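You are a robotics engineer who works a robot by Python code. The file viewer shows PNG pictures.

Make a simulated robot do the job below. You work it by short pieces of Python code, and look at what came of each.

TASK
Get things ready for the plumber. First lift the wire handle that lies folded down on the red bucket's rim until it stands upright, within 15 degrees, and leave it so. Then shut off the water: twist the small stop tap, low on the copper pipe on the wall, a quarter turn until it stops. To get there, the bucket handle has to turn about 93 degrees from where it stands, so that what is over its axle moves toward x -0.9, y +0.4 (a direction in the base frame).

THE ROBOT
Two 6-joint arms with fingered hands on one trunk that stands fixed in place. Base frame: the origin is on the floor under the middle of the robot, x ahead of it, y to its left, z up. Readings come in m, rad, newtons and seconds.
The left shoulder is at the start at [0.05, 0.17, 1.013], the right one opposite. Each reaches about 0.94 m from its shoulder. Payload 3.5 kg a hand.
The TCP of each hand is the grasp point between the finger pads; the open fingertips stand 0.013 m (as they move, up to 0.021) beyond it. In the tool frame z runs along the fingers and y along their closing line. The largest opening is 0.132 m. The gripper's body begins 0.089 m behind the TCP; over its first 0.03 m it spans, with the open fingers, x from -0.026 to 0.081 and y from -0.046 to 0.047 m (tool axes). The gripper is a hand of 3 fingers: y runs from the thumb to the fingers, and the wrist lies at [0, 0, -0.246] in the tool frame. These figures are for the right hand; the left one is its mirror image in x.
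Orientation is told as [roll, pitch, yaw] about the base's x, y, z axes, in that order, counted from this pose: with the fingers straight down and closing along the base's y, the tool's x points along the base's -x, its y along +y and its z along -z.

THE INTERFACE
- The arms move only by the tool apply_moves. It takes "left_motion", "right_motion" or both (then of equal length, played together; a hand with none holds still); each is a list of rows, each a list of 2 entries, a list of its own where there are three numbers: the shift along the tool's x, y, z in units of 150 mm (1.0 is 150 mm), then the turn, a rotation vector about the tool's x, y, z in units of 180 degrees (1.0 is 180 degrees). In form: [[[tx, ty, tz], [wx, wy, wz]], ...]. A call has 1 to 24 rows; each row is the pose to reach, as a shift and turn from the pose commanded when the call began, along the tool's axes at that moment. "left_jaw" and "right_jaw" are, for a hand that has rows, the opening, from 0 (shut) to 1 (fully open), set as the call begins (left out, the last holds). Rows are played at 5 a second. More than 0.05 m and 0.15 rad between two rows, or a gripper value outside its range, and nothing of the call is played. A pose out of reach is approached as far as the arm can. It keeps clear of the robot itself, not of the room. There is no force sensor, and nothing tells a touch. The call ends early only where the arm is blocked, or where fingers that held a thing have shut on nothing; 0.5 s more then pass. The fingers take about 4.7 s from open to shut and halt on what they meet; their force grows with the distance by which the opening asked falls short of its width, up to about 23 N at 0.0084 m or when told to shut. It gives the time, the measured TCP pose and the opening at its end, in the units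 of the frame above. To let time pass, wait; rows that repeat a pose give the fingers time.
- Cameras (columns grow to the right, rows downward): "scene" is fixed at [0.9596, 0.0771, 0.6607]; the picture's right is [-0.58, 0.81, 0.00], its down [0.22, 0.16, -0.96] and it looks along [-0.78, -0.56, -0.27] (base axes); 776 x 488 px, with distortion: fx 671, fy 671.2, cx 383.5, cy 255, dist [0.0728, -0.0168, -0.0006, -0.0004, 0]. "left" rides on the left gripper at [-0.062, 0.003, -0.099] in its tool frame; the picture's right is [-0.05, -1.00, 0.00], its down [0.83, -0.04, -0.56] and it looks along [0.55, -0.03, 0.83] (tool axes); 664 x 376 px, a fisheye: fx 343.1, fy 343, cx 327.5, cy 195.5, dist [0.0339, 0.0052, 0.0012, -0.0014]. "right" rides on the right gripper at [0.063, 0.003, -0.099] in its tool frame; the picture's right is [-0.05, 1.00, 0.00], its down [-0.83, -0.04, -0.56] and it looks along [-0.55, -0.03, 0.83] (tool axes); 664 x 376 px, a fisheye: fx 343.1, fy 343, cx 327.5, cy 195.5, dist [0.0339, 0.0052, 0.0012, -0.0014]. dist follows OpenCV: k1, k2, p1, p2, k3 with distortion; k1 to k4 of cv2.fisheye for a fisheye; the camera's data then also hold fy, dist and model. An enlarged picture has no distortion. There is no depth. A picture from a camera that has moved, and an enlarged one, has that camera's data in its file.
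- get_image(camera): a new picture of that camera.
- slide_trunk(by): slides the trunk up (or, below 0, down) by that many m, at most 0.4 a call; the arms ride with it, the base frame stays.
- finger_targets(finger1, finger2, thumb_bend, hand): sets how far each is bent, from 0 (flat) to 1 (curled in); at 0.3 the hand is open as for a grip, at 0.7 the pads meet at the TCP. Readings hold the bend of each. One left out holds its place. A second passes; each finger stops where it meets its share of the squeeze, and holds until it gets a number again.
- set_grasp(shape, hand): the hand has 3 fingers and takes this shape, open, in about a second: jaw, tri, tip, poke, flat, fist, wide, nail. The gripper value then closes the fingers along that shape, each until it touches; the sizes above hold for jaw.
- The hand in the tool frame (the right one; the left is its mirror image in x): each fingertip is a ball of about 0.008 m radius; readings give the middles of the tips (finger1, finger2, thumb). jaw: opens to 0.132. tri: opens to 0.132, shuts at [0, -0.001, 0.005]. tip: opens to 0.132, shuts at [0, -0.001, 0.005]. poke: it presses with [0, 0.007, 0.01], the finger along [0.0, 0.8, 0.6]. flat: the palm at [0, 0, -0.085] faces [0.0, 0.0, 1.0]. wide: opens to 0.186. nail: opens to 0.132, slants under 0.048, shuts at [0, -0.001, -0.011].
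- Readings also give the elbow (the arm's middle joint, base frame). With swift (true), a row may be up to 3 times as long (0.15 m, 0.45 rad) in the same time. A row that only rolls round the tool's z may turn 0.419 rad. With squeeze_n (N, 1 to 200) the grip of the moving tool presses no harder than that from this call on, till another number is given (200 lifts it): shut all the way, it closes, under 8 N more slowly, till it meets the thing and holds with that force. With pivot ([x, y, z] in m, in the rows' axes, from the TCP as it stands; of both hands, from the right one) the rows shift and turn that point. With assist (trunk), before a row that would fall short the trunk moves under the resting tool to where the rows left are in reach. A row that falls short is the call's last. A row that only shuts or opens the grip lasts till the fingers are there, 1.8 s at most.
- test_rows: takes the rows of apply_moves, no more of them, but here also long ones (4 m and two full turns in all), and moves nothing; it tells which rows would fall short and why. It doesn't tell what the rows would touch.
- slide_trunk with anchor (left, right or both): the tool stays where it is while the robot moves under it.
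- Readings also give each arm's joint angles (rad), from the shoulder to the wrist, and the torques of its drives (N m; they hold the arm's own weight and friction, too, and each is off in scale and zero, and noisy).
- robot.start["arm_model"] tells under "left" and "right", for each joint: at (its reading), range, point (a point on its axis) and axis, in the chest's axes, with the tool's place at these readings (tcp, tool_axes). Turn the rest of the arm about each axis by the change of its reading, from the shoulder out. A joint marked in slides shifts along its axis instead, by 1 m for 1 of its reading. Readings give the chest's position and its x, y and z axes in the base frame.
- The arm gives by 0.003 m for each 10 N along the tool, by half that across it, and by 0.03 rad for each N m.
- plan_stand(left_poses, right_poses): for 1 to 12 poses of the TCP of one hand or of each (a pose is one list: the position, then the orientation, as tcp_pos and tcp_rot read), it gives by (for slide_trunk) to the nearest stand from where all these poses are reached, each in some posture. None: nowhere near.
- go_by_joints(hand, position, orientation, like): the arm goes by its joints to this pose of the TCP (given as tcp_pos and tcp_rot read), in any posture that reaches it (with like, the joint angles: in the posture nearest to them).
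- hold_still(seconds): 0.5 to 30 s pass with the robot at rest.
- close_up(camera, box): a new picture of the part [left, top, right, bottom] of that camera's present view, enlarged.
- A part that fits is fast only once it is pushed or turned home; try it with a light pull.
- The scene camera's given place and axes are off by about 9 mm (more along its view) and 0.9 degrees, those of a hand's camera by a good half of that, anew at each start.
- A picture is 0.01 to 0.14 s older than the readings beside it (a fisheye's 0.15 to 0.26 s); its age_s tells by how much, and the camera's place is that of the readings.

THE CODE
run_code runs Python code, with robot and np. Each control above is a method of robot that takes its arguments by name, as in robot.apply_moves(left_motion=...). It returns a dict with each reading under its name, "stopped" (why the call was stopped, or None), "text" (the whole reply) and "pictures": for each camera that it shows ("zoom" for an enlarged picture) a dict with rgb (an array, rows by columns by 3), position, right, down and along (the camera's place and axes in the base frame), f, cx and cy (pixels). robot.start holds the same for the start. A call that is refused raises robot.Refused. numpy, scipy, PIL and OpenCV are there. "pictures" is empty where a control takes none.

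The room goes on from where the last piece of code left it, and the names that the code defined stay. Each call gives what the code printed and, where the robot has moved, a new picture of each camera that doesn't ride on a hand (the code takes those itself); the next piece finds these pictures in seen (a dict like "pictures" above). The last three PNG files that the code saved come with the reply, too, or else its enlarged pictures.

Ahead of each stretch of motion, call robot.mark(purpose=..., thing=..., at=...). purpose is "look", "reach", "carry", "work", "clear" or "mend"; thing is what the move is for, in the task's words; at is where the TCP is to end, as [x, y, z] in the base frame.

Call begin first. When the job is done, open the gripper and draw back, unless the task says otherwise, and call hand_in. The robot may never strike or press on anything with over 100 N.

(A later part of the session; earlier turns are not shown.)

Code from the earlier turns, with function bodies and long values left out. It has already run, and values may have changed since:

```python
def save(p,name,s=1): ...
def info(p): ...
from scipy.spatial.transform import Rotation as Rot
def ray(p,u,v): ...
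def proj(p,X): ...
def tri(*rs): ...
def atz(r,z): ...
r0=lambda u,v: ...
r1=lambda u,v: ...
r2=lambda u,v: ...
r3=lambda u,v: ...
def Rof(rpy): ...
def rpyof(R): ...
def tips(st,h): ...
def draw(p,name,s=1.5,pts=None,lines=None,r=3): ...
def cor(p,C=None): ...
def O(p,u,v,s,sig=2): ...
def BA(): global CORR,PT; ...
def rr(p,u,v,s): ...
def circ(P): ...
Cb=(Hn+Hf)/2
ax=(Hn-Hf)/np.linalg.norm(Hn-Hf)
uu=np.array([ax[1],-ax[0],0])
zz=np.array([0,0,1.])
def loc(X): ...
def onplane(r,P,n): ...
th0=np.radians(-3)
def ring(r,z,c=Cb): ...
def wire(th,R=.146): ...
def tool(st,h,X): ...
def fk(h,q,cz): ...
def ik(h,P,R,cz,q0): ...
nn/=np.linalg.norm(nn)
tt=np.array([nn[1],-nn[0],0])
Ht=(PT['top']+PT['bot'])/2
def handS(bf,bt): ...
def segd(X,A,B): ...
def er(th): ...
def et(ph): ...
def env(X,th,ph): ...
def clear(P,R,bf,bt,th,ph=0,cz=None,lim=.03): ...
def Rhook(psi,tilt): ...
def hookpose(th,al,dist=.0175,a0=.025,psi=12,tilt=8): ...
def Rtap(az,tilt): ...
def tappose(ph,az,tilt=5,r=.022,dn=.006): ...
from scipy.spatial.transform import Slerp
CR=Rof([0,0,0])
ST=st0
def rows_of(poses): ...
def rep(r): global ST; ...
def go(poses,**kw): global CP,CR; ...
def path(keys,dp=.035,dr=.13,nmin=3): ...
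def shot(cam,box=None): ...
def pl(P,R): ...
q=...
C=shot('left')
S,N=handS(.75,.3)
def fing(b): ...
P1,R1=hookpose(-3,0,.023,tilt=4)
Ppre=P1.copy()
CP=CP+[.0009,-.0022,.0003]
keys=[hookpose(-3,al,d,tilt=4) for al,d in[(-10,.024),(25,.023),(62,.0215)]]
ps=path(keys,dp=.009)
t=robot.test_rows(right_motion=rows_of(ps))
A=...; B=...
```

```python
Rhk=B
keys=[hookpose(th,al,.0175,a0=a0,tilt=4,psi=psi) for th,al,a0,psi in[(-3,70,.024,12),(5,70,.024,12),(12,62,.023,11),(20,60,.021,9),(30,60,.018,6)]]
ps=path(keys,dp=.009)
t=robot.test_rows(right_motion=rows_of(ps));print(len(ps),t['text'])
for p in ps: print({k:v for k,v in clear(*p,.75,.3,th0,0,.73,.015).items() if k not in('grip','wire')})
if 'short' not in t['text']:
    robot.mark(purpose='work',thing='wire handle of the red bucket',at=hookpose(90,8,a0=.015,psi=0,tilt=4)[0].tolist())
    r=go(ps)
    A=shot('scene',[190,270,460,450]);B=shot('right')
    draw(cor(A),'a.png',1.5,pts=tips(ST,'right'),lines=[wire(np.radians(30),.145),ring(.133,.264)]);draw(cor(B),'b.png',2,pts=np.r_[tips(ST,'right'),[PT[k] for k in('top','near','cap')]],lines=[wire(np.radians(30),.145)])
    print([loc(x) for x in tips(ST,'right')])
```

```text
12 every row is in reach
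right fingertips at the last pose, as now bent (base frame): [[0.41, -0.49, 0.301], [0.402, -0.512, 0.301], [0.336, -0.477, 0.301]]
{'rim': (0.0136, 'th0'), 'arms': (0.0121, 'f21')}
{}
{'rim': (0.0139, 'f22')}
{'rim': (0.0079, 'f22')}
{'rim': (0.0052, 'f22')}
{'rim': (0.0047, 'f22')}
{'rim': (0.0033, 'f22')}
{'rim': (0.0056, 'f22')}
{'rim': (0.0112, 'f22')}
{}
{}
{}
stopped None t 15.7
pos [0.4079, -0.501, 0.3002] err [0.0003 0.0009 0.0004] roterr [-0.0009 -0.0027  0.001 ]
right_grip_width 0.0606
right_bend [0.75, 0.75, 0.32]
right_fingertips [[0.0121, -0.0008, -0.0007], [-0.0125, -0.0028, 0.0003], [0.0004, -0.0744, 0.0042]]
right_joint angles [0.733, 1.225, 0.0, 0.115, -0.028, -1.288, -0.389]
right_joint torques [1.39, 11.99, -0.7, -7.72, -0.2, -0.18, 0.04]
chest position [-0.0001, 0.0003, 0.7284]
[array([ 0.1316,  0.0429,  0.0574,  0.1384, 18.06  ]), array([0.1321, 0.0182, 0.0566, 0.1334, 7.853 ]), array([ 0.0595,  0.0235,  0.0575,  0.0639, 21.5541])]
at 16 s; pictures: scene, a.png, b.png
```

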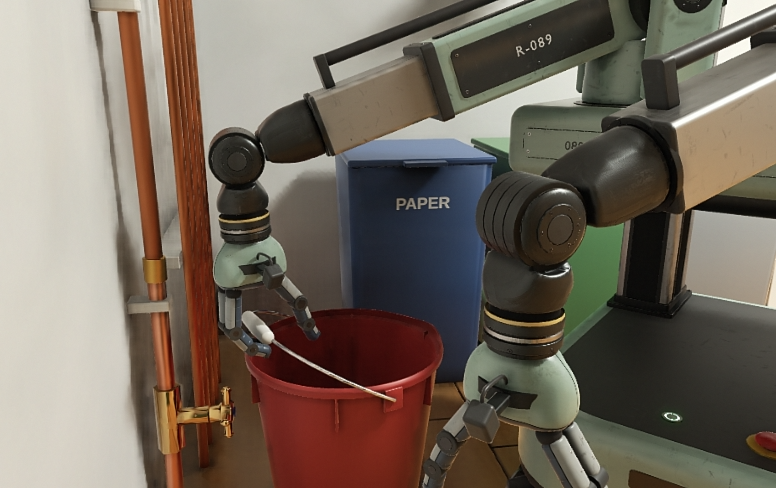

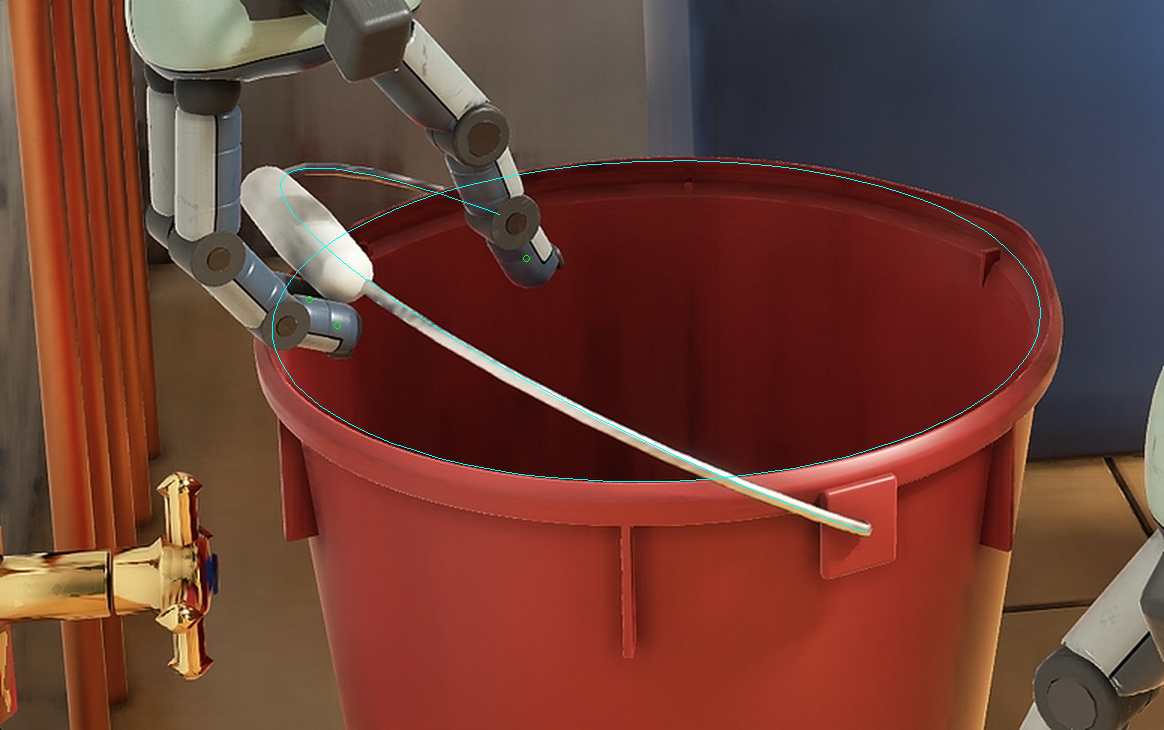

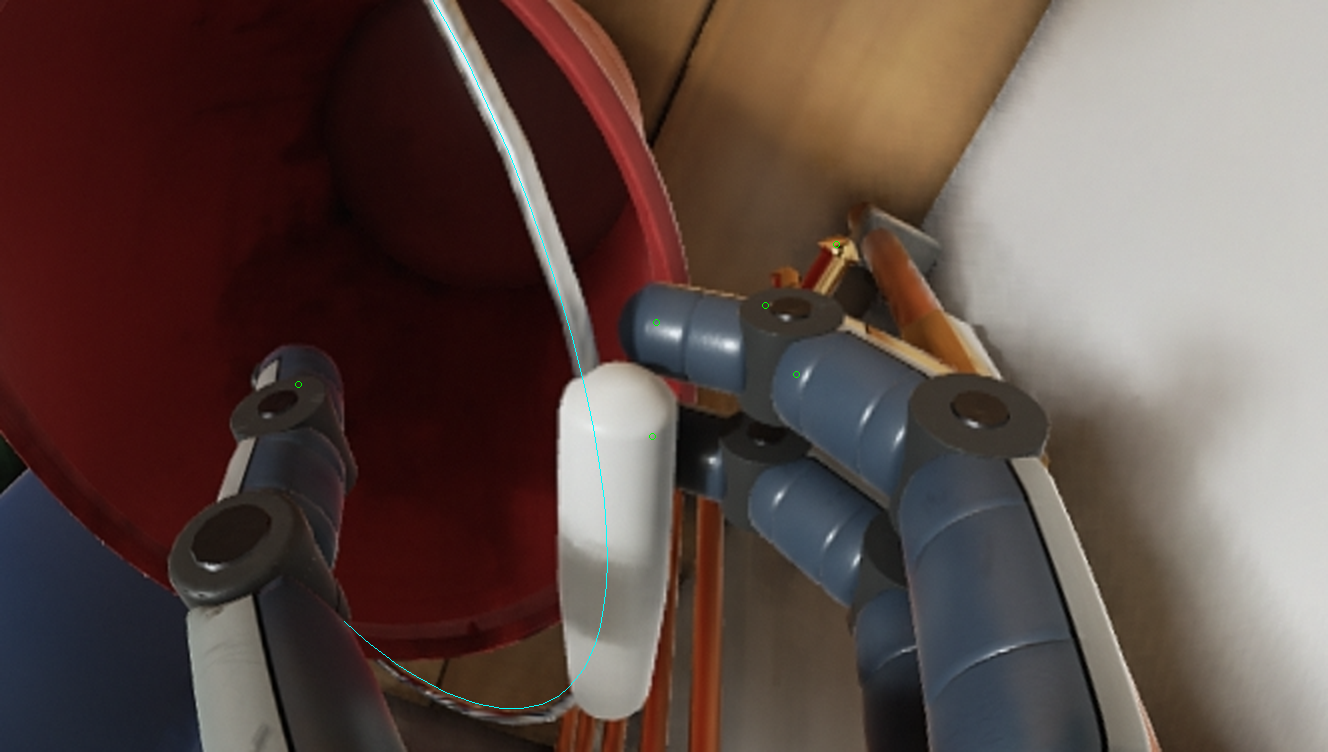

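```python
f2=np.array([-.012,-.002,0.])
keys=[hookpose(th,al,.0175,a0=a0,tilt=ti,psi=psi) for th,al,a0,psi,ti in[(40,55,.018,5,5),(50,48,.018,4,6),(60,40,.018,4,8),(70,31,.018,4,10),(80,22,.018,4,12),(90,13,.018,4,14)]]
ps=path(keys,dp=.011)
t=robot.test_rows(right_motion=rows_of(ps));print(len(ps),t['text'])
def hangle(p,u,v,s):
    o,d=rr(p,u,v,s);best=min((np.linalg.norm(np.cross(Cb+.145*er(np.radians(a))-o,d)),a) for a in np.arange(0,130,.25));return best
if 'short' not in t['text']:
    robot.mark(purpose='work',thing='wire handle of the red bucket',at=ps[-1][0].tolist())
    r=go(ps)
    A=shot('scene',[210,220,480,430]);B=shot('right')
    draw(cor(A),'a.png',1.5,pts=tips(ST,'right'),lines=[wire(np.radians(90),.145),ring(.133,.264)]);draw(cor(B),'b.png',2,pts=np.r_[tips(ST,'right'),[PT[k] for k in('top','near','cap')]],lines=[wire(np.radians(90),.145)])
    print([loc(x) for x in tips(ST,'right')])
```

```text
15 every row is in reach
right fingertips at the last pose, as now bent (base frame): [[0.306, -0.44, 0.386], [0.296, -0.462, 0.384], [0.234, -0.425, 0.399]]
stopped None t 19.4
pos [0.3038, -0.4512, 0.3857] err [0.0007 0.0013 0.0016] roterr [ 0.0027 -0.0014  0.0009]
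right_grip_width 0.0606
right_bend [0.75, 0.75, 0.32]
right_fingertips [[0.0121, -0.0008, -0.0007], [-0.0118, -0.0012, -0.0004], [0.0004, -0.0744, 0.0042]]
right_joint angles [0.777, 1.335, 0.0, 0.024, -0.094, -1.562, -0.396]
right_joint torques [1.83, 8.97, -0.59, -5.37, -0.26, -0.24, -0.01]
chest position [-0.0002, 0.0003, 0.7284]
[array([ 0.0167,  0.0436,  0.1431,  0.0467, 68.9922]), array([ 0.018 ,  0.0197,  0.1428,  0.0267, 47.6526]), array([ -0.0549,   0.0267,   0.1561,   0.061 , 154.0088])]
at 19 s; pictures: scene, a.png, b.png
```

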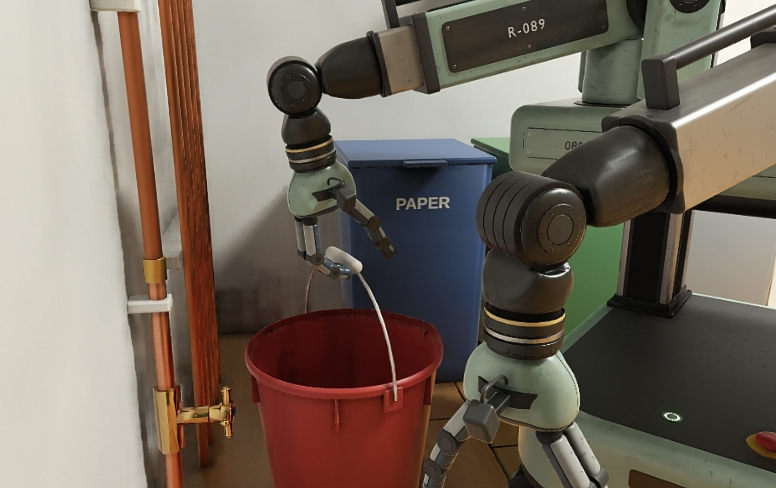

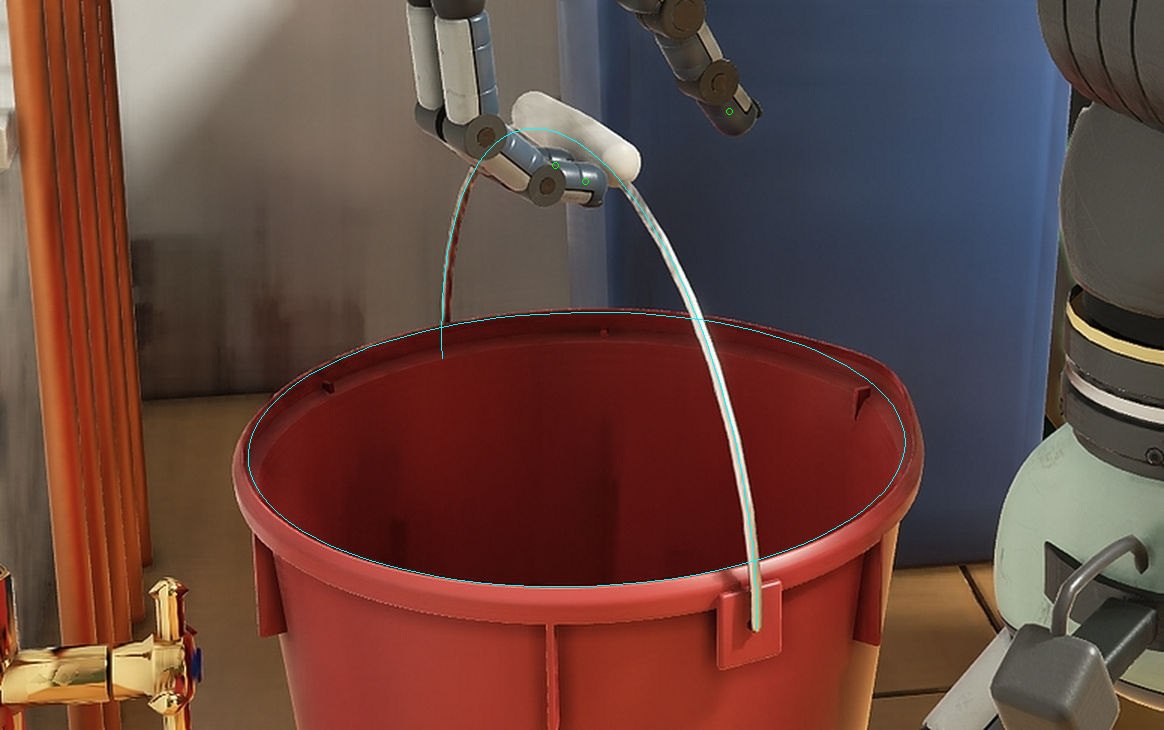

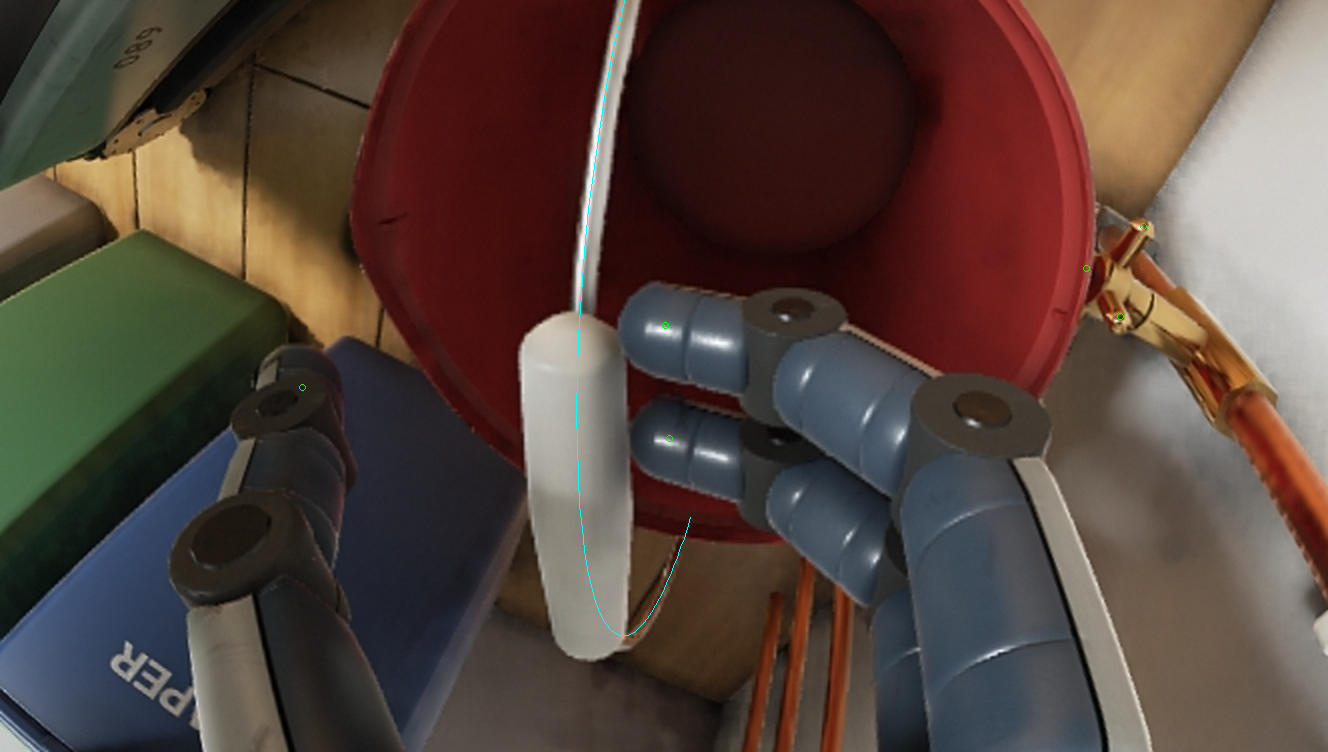

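```python
Pg,Rg=tappose(3,12,tilt=5,r=.023,dn=-.006)
Ppre=Pg-.04*Rg[:,2];DZ=.168
k1=(CP+.018*uu+.032*zz,CR.copy())
Rm=Slerp([0,1],Rot.from_matrix([CR,Rg]))(.3).as_matrix()
k2=(CP+.085*uu+.015*ax+.032*zz,Rm)
ps=path([k1,k2,(Ppre+DZ*zz,Rg)],dp=.022,dr=.11)
t=robot.test_rows(right_motion=rows_of(ps));print(len(ps),t['text'])
for p in ps: print(p[0],clear(*p,.72,.36,np.pi/2,0,.728,.035))
for dz in(.12,.08,.04,0): print(dz,clear(Ppre+dz*zz,Rg,.6,.6,np.pi/2,0,.56+dz,.06))
print(robot.plan_stand(right_poses=[pl(Ppre,Rg),pl(Pg,Rg),pl(*tappose(93,85,dn=-.006))])['text'],ik('right',Ppre,Rg,.56,[.3,1,0,.25,-1.2,-1.8,-.9]))
```

```text
18 every row is in reach
right fingertips at the last pose, as now bent (base frame): [[0.465, -0.497, 0.379], [0.484, -0.512, 0.38], [0.461, -0.519, 0.451]]
[ 0.3073 -0.4549  0.3966] {'grip': (0.009, 'f12'), 'wire': (0.0176, 'f12')}
[ 0.317  -0.4593  0.4152] {'grip': (0.0261, 'f12')}
[ 0.3293 -0.4631  0.4161] {'grip': (0.0241, 'th2'), 'wire': (0.0333, 'th2')}
[ 0.3448 -0.4665  0.4161] {'grip': (0.0248, 'th2'), 'wire': (0.0339, 'th2')}
[ 0.3613 -0.4697  0.4161] {'grip': (0.0326, 'th2')}
[ 0.3767 -0.4728  0.4161] {}
[ 0.389  -0.4759  0.4161] {}
[ 0.3999 -0.479   0.4155] {}
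[ 0.4105 -0.4821  0.414 ] {}
[ 0.4207 -0.4851  0.4118] {}
[ 0.4305 -0.4881  0.4089] {}
[ 0.4396 -0.491   0.4054] {}
[ 0.4481 -0.4938  0.4013] {}
[ 0.4558 -0.4967  0.3966] {}
[ 0.4626 -0.4994  0.3915] {}
[ 0.4684 -0.5021  0.386 ] {}
[ 0.4732 -0.5047  0.3802] {}
[ 0.4746 -0.5056  0.378 ] {}
0.12 {'rim': (0.059, 'f12'), 'clamp': (0.0584, 'th2')}
0.08 {'rim': (0.0447, 'f12'), 'bwall': (0.0586, 'f12'), 'arms': (0.0558, 'f12')}
0.04 {'rim': (0.0501, 'th2'), 'bwall': (0.0591, 'f12'), 'stem': (0.0479, 'f12'), 'arms': (0.0252, 'f12')}
0 {'rim': (0.0536, 'th2'), 'stem': (0.0416, 'th2'), 'arms': (0.0189, 'f12')}
by: -0.2 (array([ 0.2564,  1.1072,  0.    ,  0.2502, -1.17  , -1.8584, -0.9827]), True)
at 19 s; pictures: scene
```

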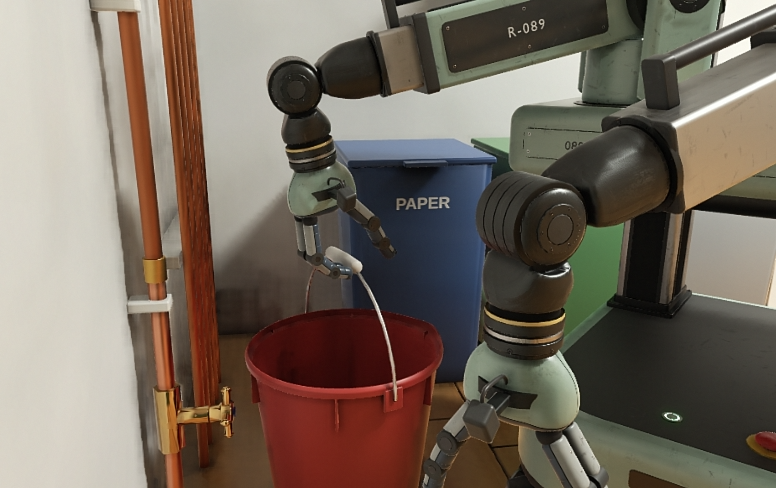

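```python
chk=[(p+DZ*zz,R) for p,R in[(Pg,Rg),tappose(30,34,dn=-.006),tappose(60,60,dn=-.006),tappose(93,86,dn=-.006)]]
t=robot.test_rows(right_motion=rows_of(ps+chk));print(t['text'])
if 'short' not in t['text']:
    robot.mark(purpose='reach',thing='stop tap',at=Ppre.tolist())
    r=go(ps,right_jaw=.26)
    if not r['stopped']:
        r=robot.slide_trunk(by=-DZ);CP=CP-DZ*zz;rep(r)
    A=shot('scene',[110,230,460,470]);B=shot('right');C=shot('right',[270,130,400,250])
    TP=np.array([PT[k] for k in('top','near','cap','bot')])
    draw(cor(A),'a.png',1.5,pts=tips(ST,'right'),lines=[wire(np.radians(90),.145)]);draw(cor(B),'b.png',2,pts=np.r_[tips(ST,'right'),TP]);draw(cor(C),'c.png',1.5,pts=np.r_[tips(ST,'right'),TP])
```

```text
every row is in reach
right fingertips at the last pose, as now bent (base frame): [[0.42, -0.547, 0.395], [0.436, -0.564, 0.397], [0.376, -0.608, 0.396]]
stopped None t 23.3
pos [0.4745, -0.505, 0.3777] err [-0.0001  0.0006 -0.0003] roterr [ 0.0051  0.0011 -0.0008]
right_grip_width 0.0335
right_bend [0.6, 0.6, 0.6]
right_fingertips [[0.0118, 0.0251, 0.0049], [-0.0119, 0.0249, 0.0054], [0.0004, -0.0259, 0.0038]]
right_joint angles [0.255, 1.11, 0.0, 0.25, -1.168, -1.861, -0.988]
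right_joint torques [0.83, 13.32, -0.67, -10.7, -1.04, -0.38, -0.01]
chest position [-0.0, 0.0004, 0.7284]
stopped None t 25.8
pos [0.4741, -0.5065, 0.2098] err [-0.0005 -0.0009 -0.0002] roterr [ 0.0045 -0.0011 -0.0008]
right_grip_width 0.0335
right_bend [0.6, 0.6, 0.6]
right_fingertips [[0.0118, 0.0251, 0.0049], [-0.0119, 0.0249, 0.0054], [0.0004, -0.0259, 0.0038]]
right_joint angles [0.257, 1.115, 0.0, 0.248, -1.169, -1.861, -0.991]
right_joint torques [1.37, 13.65, -0.69, -9.74, -0.92, -0.45, 0.03]
chest position [-0.0002, -0.0011, 0.556]
at 26 s; pictures: scene, a.png, b.png, c.png
```

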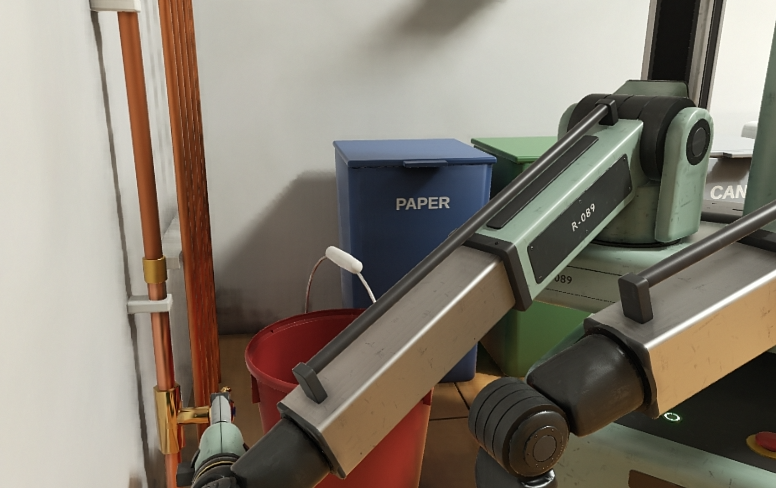

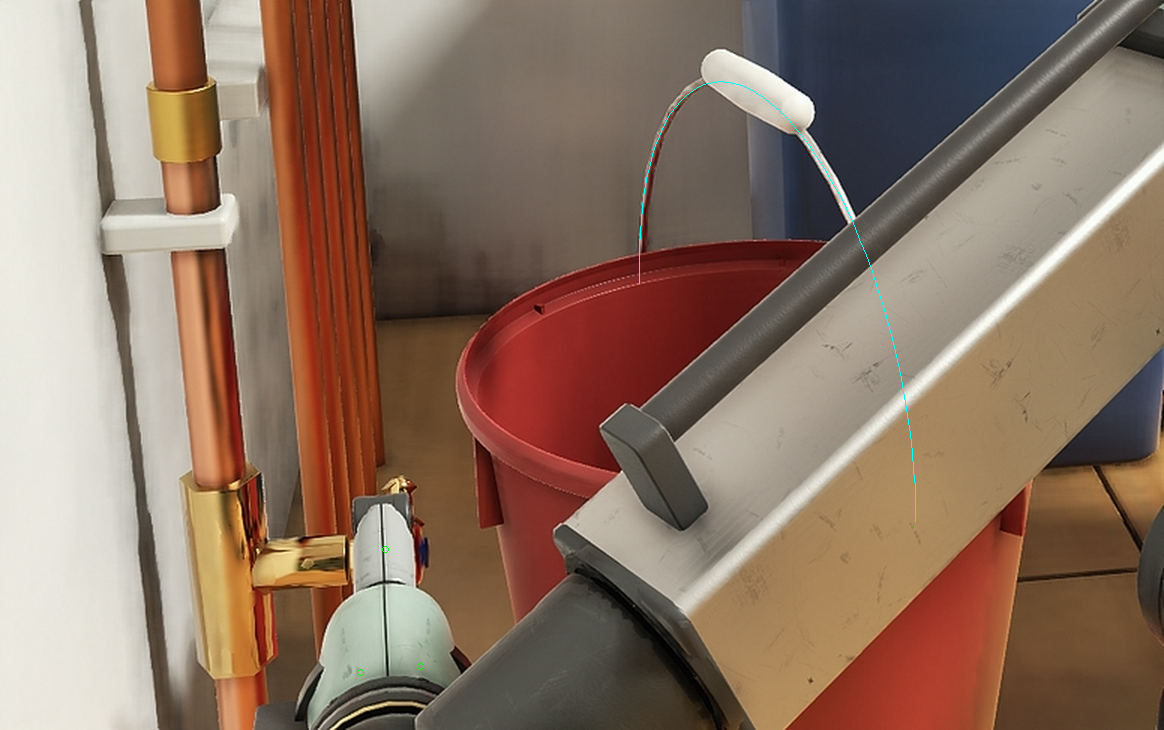

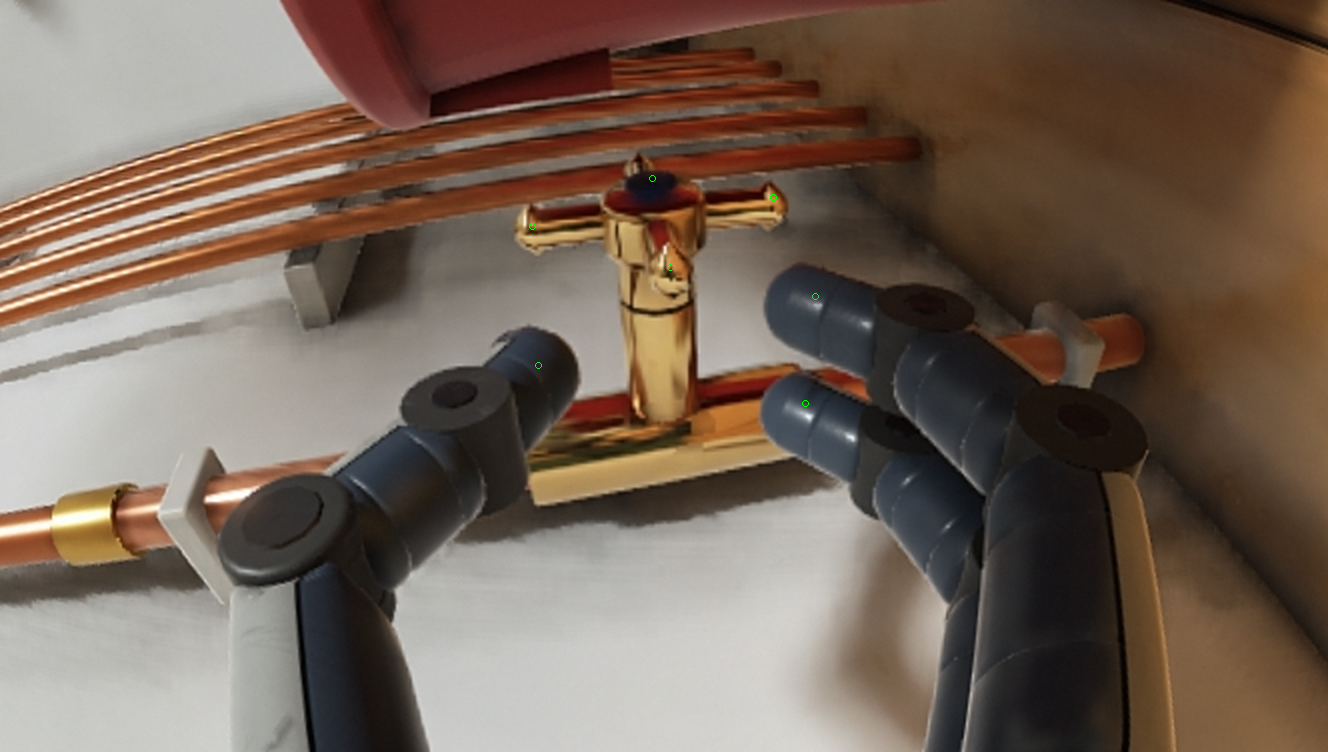

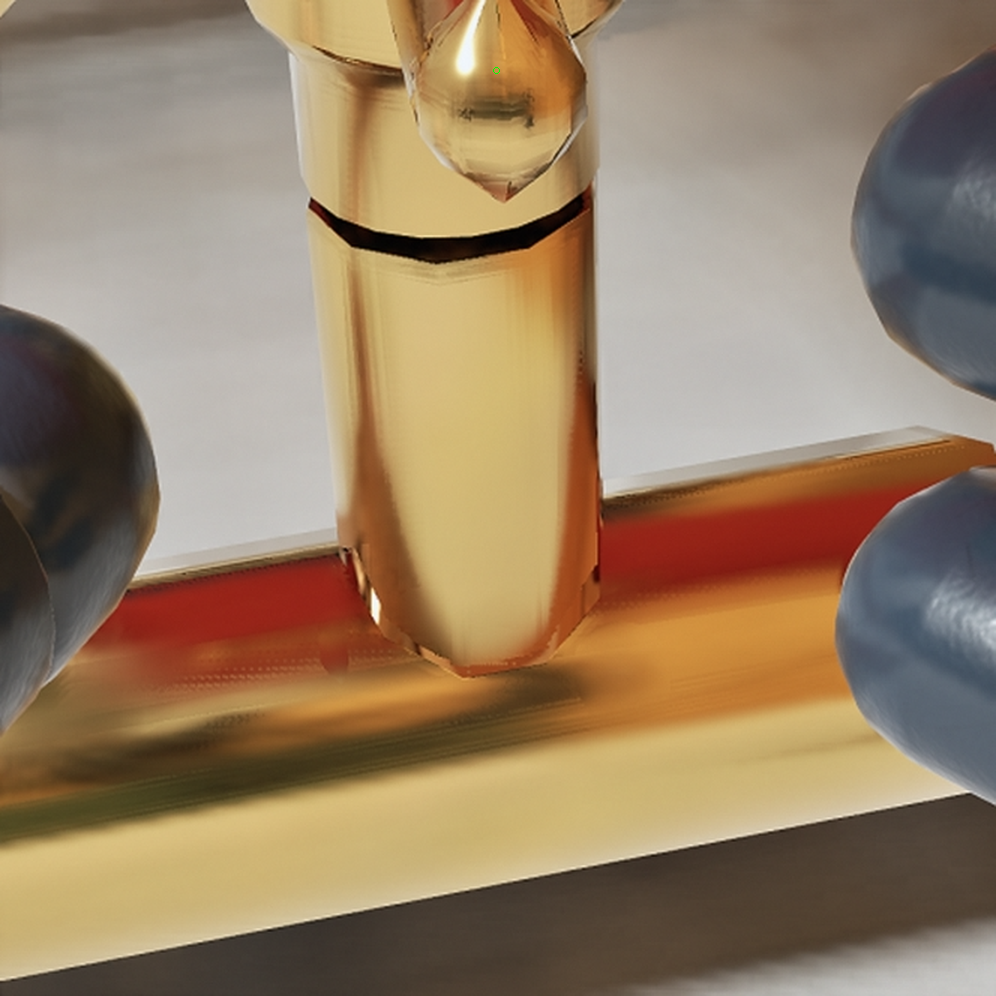

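```python
Rt0=B;Zt0=shot('right',[240,60,420,180])
Ht=Ht+.0007*tt
Pg,Rg=tappose(3,12,tilt=5,r=.0225,dn=-.0065)
robot.mark(purpose='reach',thing='stop tap',at=Pg.tolist())
r=go(path([(Pg,Rg)],dp=.012))
def tl_(X): d=X-Ht;return np.array([d@nn,d@tt,d[2]])
print([tl_(x) for x in tips(ST,'right')])
def cross(ph): return [np.array([Ht+.032*et(np.radians(ph+k)),Ht-.032*et(np.radians(ph+k))]) for k in(0,90)]
def look(ph):
    global A,B,C
    A=shot('scene',[140,340,300,460]);B=shot('right');C=shot('right',[220,80,440,260])
    T=tips(ST,'right');print([tl_(x) for x in T])
    draw(cor(A),'a.png',1.5,pts=T,lines=cross(ph));draw(cor(B),'b.png',2,pts=T,lines=cross(ph));draw(cor(C),'c.png',1.5,pts=T,lines=cross(ph))
if not r['stopped'] and np.linalg.norm(np.array(r['right_tcp_pos'])-Pg)<.0025:
    r=go([(CP,CR)],right_jaw=0,squeeze_n=14)
look(3)
```

```text
stopped None t 27.1
pos [0.4511, -0.5347, 0.2011] err [ 0.0012  0.0011 -0.0006] roterr [ 0.0045 -0.0011 -0.0008]
right_grip_width 0.0335
right_bend [0.6, 0.6, 0.6]
right_fingertips [[0.0118, 0.0251, 0.0049], [-0.0119, 0.0249, 0.0054], [0.0004, -0.0259, 0.0038]]
right_joint angles [0.316, 1.093, 0.0, 0.239, -1.196, -1.803, -0.99]
right_joint torques [1.55, 12.8, -0.58, -11.07, -1.06, -0.39, 0.01]
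chest position [-0.0002, -0.0011, 0.5561]
[array([ 0.0052,  0.0286, -0.0247]), array([-0.0184,  0.0301, -0.0242]), array([-0.0061,  0.0198,  0.0256])]
stopped None t 28.7
pos [0.451, -0.5366, 0.2023] err [ 0.0011 -0.0008  0.0006] roterr [0.0015 0.0015 0.0001]
right_grip_width 0.0017
right_bend [0.69, 0.74, 0.69]
right_fingertips [[0.012, 0.0095, 0.0049], [-0.0121, 0.0002, 0.0025], [-0.0006, -0.0108, 0.0043]]
right_joint angles [0.318, 1.093, 0.0, 0.239, -1.197, -1.803, -0.991]
right_joint torques [0.58, 11.57, -0.57, -9.61, 0.03, -0.13, -0.03]
chest position [-0.0003, -0.001, 0.5562]
[array([ 0.0041,  0.0238, -0.0082]), array([-0.0197,  0.0263,  0.0018]), array([-0.0084,  0.0213,  0.012 ])]
at 29 s; pictures: scene, a.png, b.png, c.png
```

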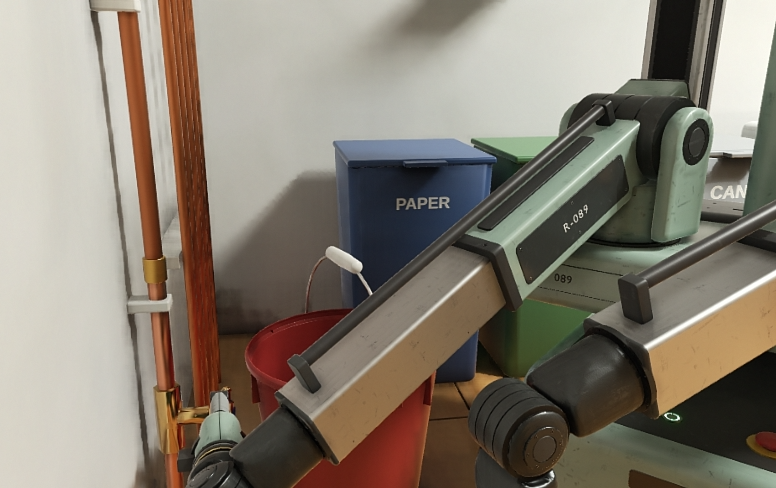

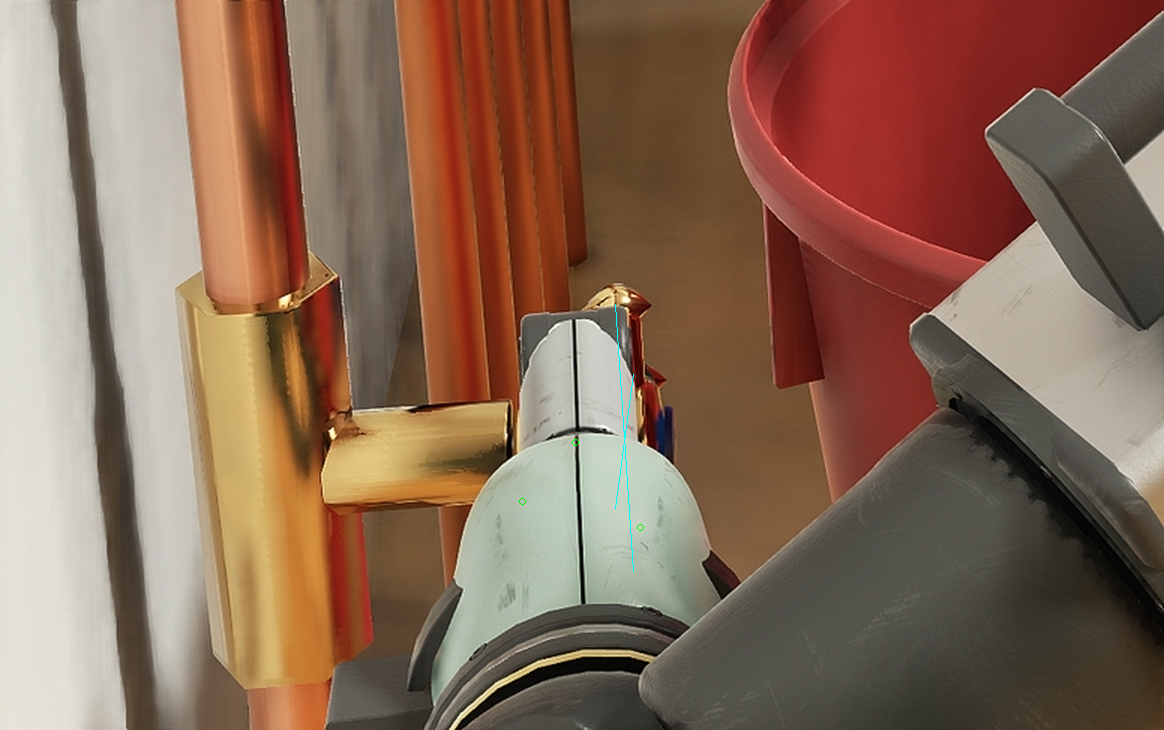

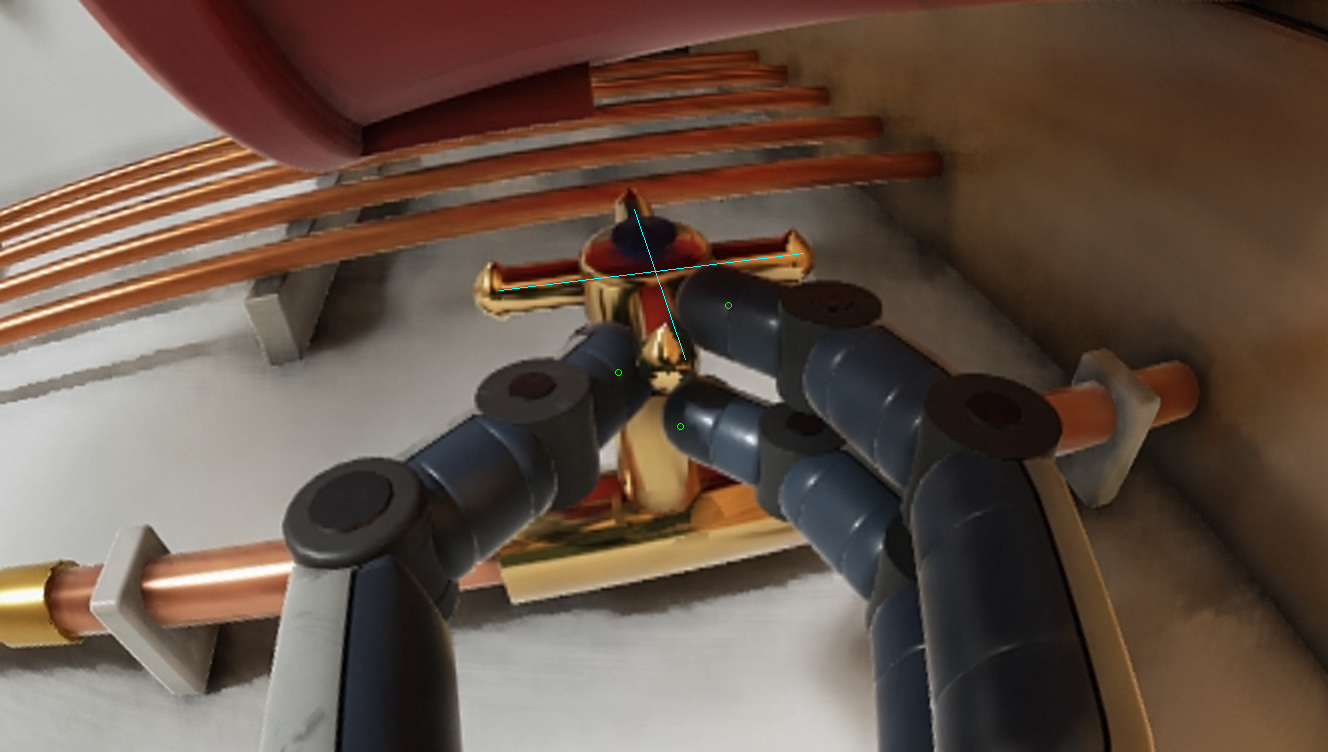

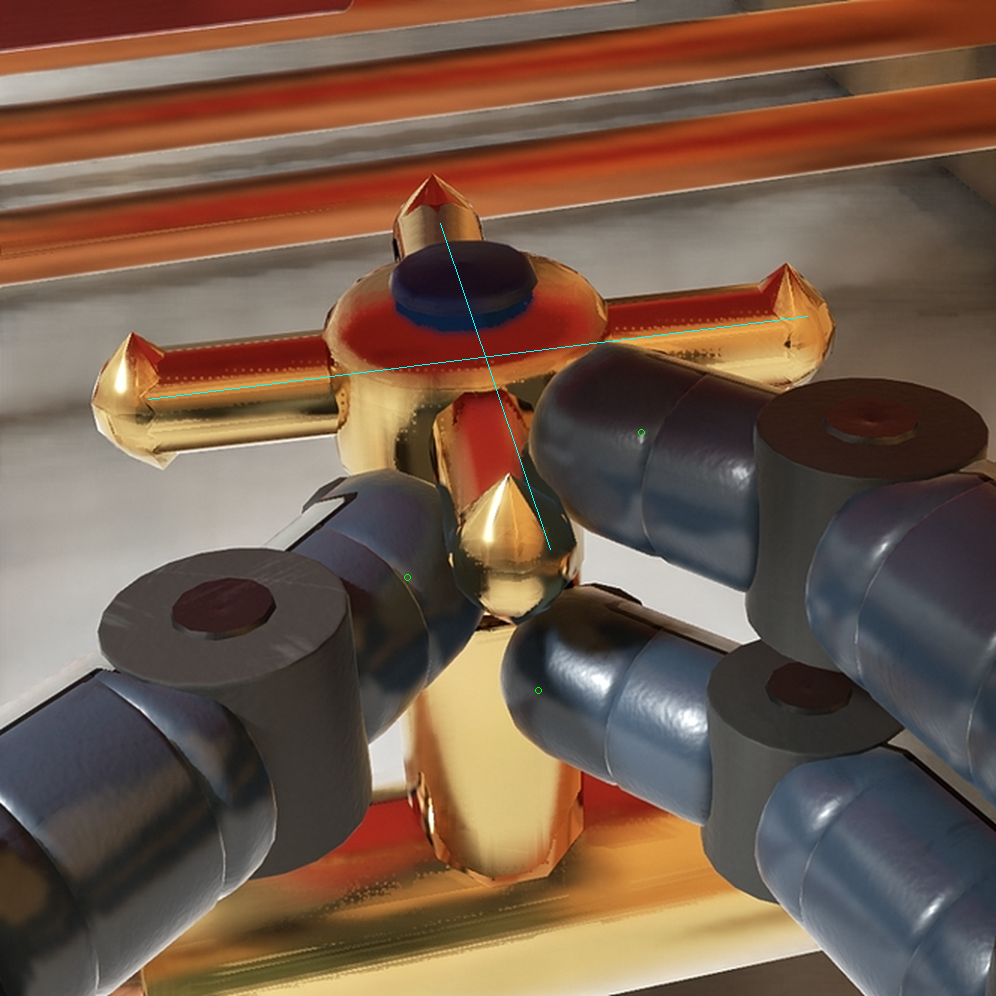

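```python
def tp(ph): return tappose(ph,12+(ph-3)*74/90,tilt=5,r=.0225,dn=-.0075)
ps=[tp(p) for p in(5,9,13,17,21,25,29,32)]
t=robot.test_rows(right_motion=rows_of(ps));print(t['text'])
for p in(32,45,55,70,85,93,100): print(p,clear(*tp(p),.69,.69,np.pi/2,np.radians(p),.556,.05))
if 'short' not in t['text']:
    robot.mark(purpose='work',thing='stop tap',at=tp(95)[0].tolist())
    r=go(ps);look(32)
```

```text
every row is in reach
right fingertips at the last pose, as now bent (base frame): [[0.44, -0.531, 0.204], [0.456, -0.548, 0.213], [0.441, -0.546, 0.22]]
32 {'rim': (0.025, 'cam'), 'bwall': (0.0403, 'cam'), 'pipe': (0.0412, 'f22'), 'stem': (0.0043, 'th2'), 'arms': (-0.0032, 'f12')}
45 {'rim': (0.0202, 'cam'), 'bwall': (0.0387, 'cam'), 'pipe': (0.0403, 'f22'), 'stem': (0.0045, 'th2'), 'arms': (-0.0032, 'f12')}
55 {'rim': (0.022, 'cam'), 'bwall': (0.0396, 'th1'), 'pipe': (0.0394, 'f22'), 'stem': (0.0045, 'f12'), 'arms': (-0.0032, 'f12')}
70 {'rim': (0.0224, 'th1'), 'bwall': (0.0362, 'th1'), 'pipe': (0.0379, 'f22'), 'clamp': (0.0354, 'palm'), 'stem': (0.0041, 'f12'), 'arms': (-0.0032, 'f12')}
85 {'rim': (0.0188, 'th1'), 'bwall': (0.0328, 'th1'), 'pipe': (0.0253, 'box'), 'clamp': (0.0162, 'box'), 'stem': (0.0037, 'f12'), 'arms': (-0.0032, 'f12')}
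93 {'rim': (0.017, 'th0'), 'bwall': (0.0313, 'th1'), 'grip': (0.048, 'arm'), 'pipe': (0.0196, 'box'), 'clamp': (0.0102, 'box'), 'stem': (0.0035, 'f12'), 'arms': (-0.0032, 'f12')}
100 {'rim': (0.0159, 'th0'), 'bwall': (0.0301, 'th1'), 'grip': (0.0442, 'arm'), 'pipe': (0.0197, 'box'), 'clamp': (0.0102, 'box'), 'stem': (0.0033, 'f12'), 'arms': (-0.0033, 'f12')}
stopped None t 30.7
pos [0.446, -0.5387, 0.2117] err [-0.0017  0.0006 -0.0027] roterr [ 0.0002 -0.0028 -0.0012]
right_grip_width 0.0001
right_bend [0.64, 0.73, 0.72]
right_fingertips [[0.0112, 0.0163, 0.0081], [-0.0122, 0.0021, 0.0024], [-0.0007, -0.0042, 0.0018]]
right_joint angles [0.387, 1.229, 0.0, 0.18, -0.89, -1.599, -1.058]
right_joint torques [2.34, 19.72, -0.7, -10.1, -3.46, -0.9, -0.07]
chest position [0.0, -0.0014, 0.556]
[array([ 0.005 ,  0.0249, -0.0068]), array([-0.0178,  0.0228,  0.0092]), array([-0.0063,  0.0187,  0.0141])]
at 31 s; pictures: scene, a.png, b.png, c.png
```

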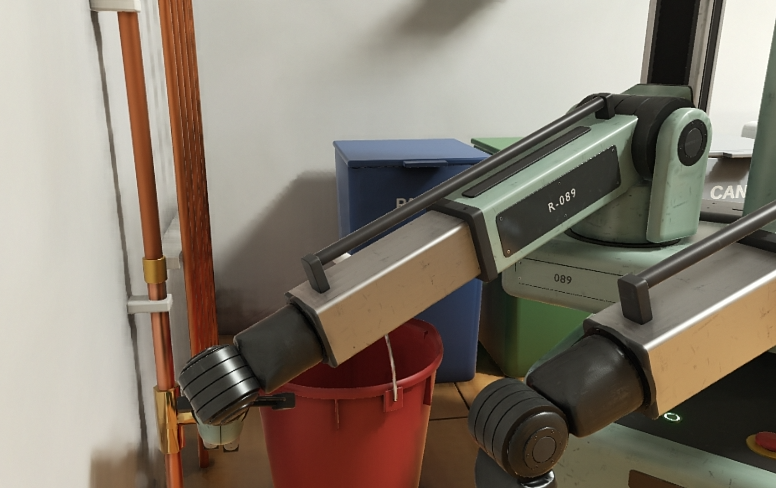

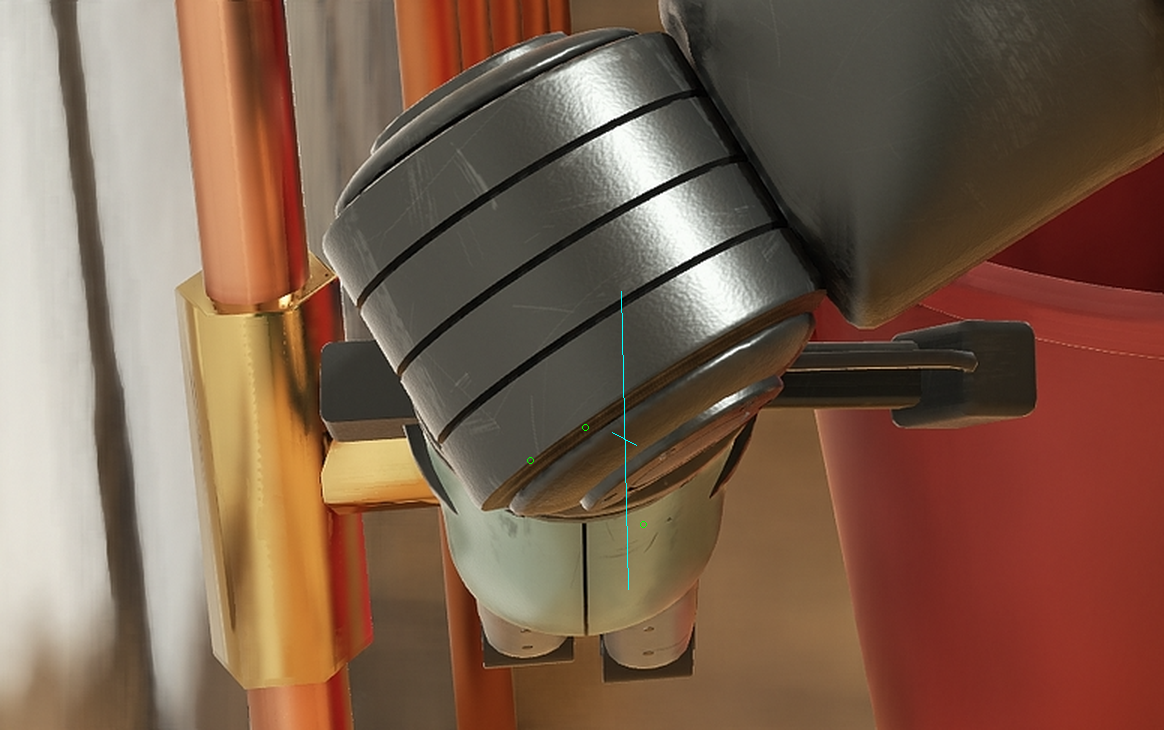

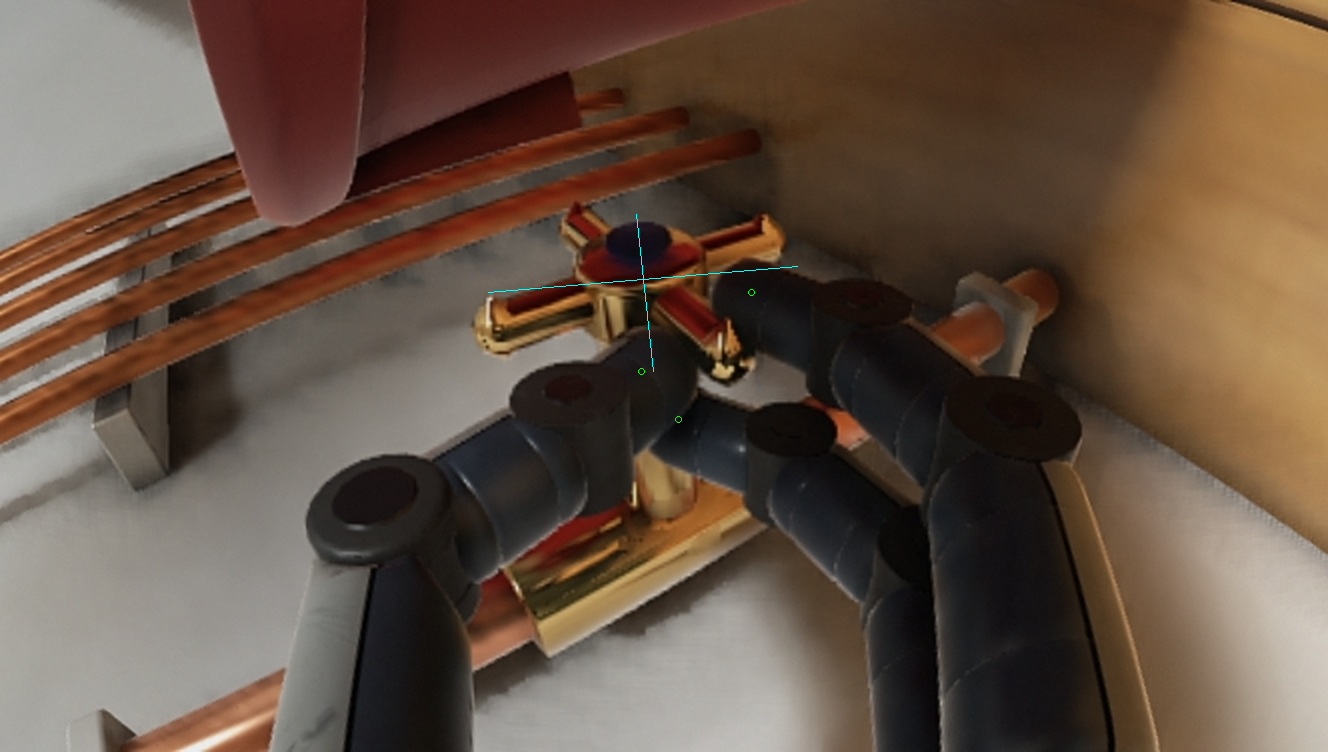

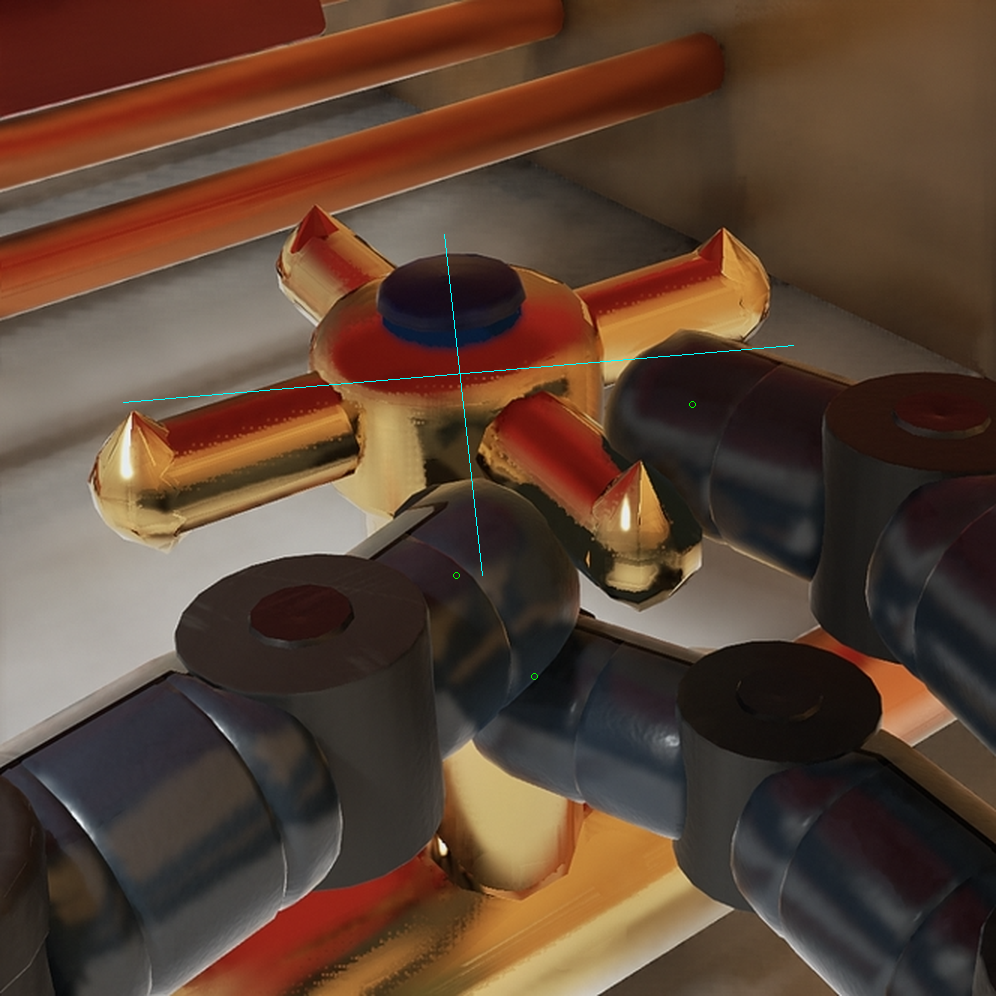

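```python
C32=C
def tapang(p,pts,s=1.5,n=.0075):
    X=np.array([tl_(onplane(rr(p,u,v,s),Ht+n*nn,nn)) for u,v in pts])[:,1:]
    c=X.mean(0);d=X-c
    return c,np.linalg.norm(d,axis=1),np.degrees(np.arctan2(d[:,1],d[:,0]))
print(tapang(C32,[(640,461),(133,411),(316,205),(723,228)]))
draw(cor(Zt0),'a.png',1.5)
print(ST['text'])
```

```text
(array([0.0016, 0.0014]), array([0.0301, 0.0303, 0.03  , 0.0304]), array([   6.3543,   96.5573, -173.7144,  -83.6949]))
time_s: 30.7
left_tcp_pos: [0.5154, -0.102, 0.1322]
left_tcp_rot: [0.003, 0.0, 0.0]
left_grip_width: 0.1322
left_shape: jaw
left_bend: [0.3, 0.3, 0.3]
left_fingertips: [[-0.0124, 0.0744, 0.0051], [0.0122, 0.0748, 0.0048], [0.0006, -0.0748, 0.0038]]
left_joint angles: [-0.529, 1.251, 0.0, 0.147, 0.0, -1.251, 2.1]
left_joint torques: [0.31, 9.27, 0.02, -11.19, 0.01, 0.03, 0.01]
left_elbow: [0.435, -0.0538, 0.4156]
right_tcp_pos: [0.446, -0.5387, 0.2117]
right_tcp_rot: [-0.945, -0.053, -0.721]
right_grip_width: 0.0001
right_shape: jaw
right_bend: [0.64, 0.73, 0.72]
right_fingertips: [[0.0112, 0.0163, 0.0081], [-0.0122, 0.0021, 0.0024], [-0.0007, -0.0042, 0.0018]]
right_joint angles: [0.387, 1.229, 0.0, 0.18, -0.89, -1.599, -1.058]
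right_joint torques: [2.34, 19.72, -0.7, -10.1, -3.46, -0.9, -0.07]
right_elbow: [0.4874, -0.3481, 0.3894]
right joints allow a turn about the tool's z of: [4.014, -1.92]
trunk travel left (down, up): [-0.045, 0.665]
chest position: [0.0, -0.0014, 0.556]
chest axes: [[1.0, 0.0001, -0.0006], [-0.0001, 1.0, 0.0012], [0.0006, -0.0012, 1.0]]
at 31 s; pictures: a.png
```

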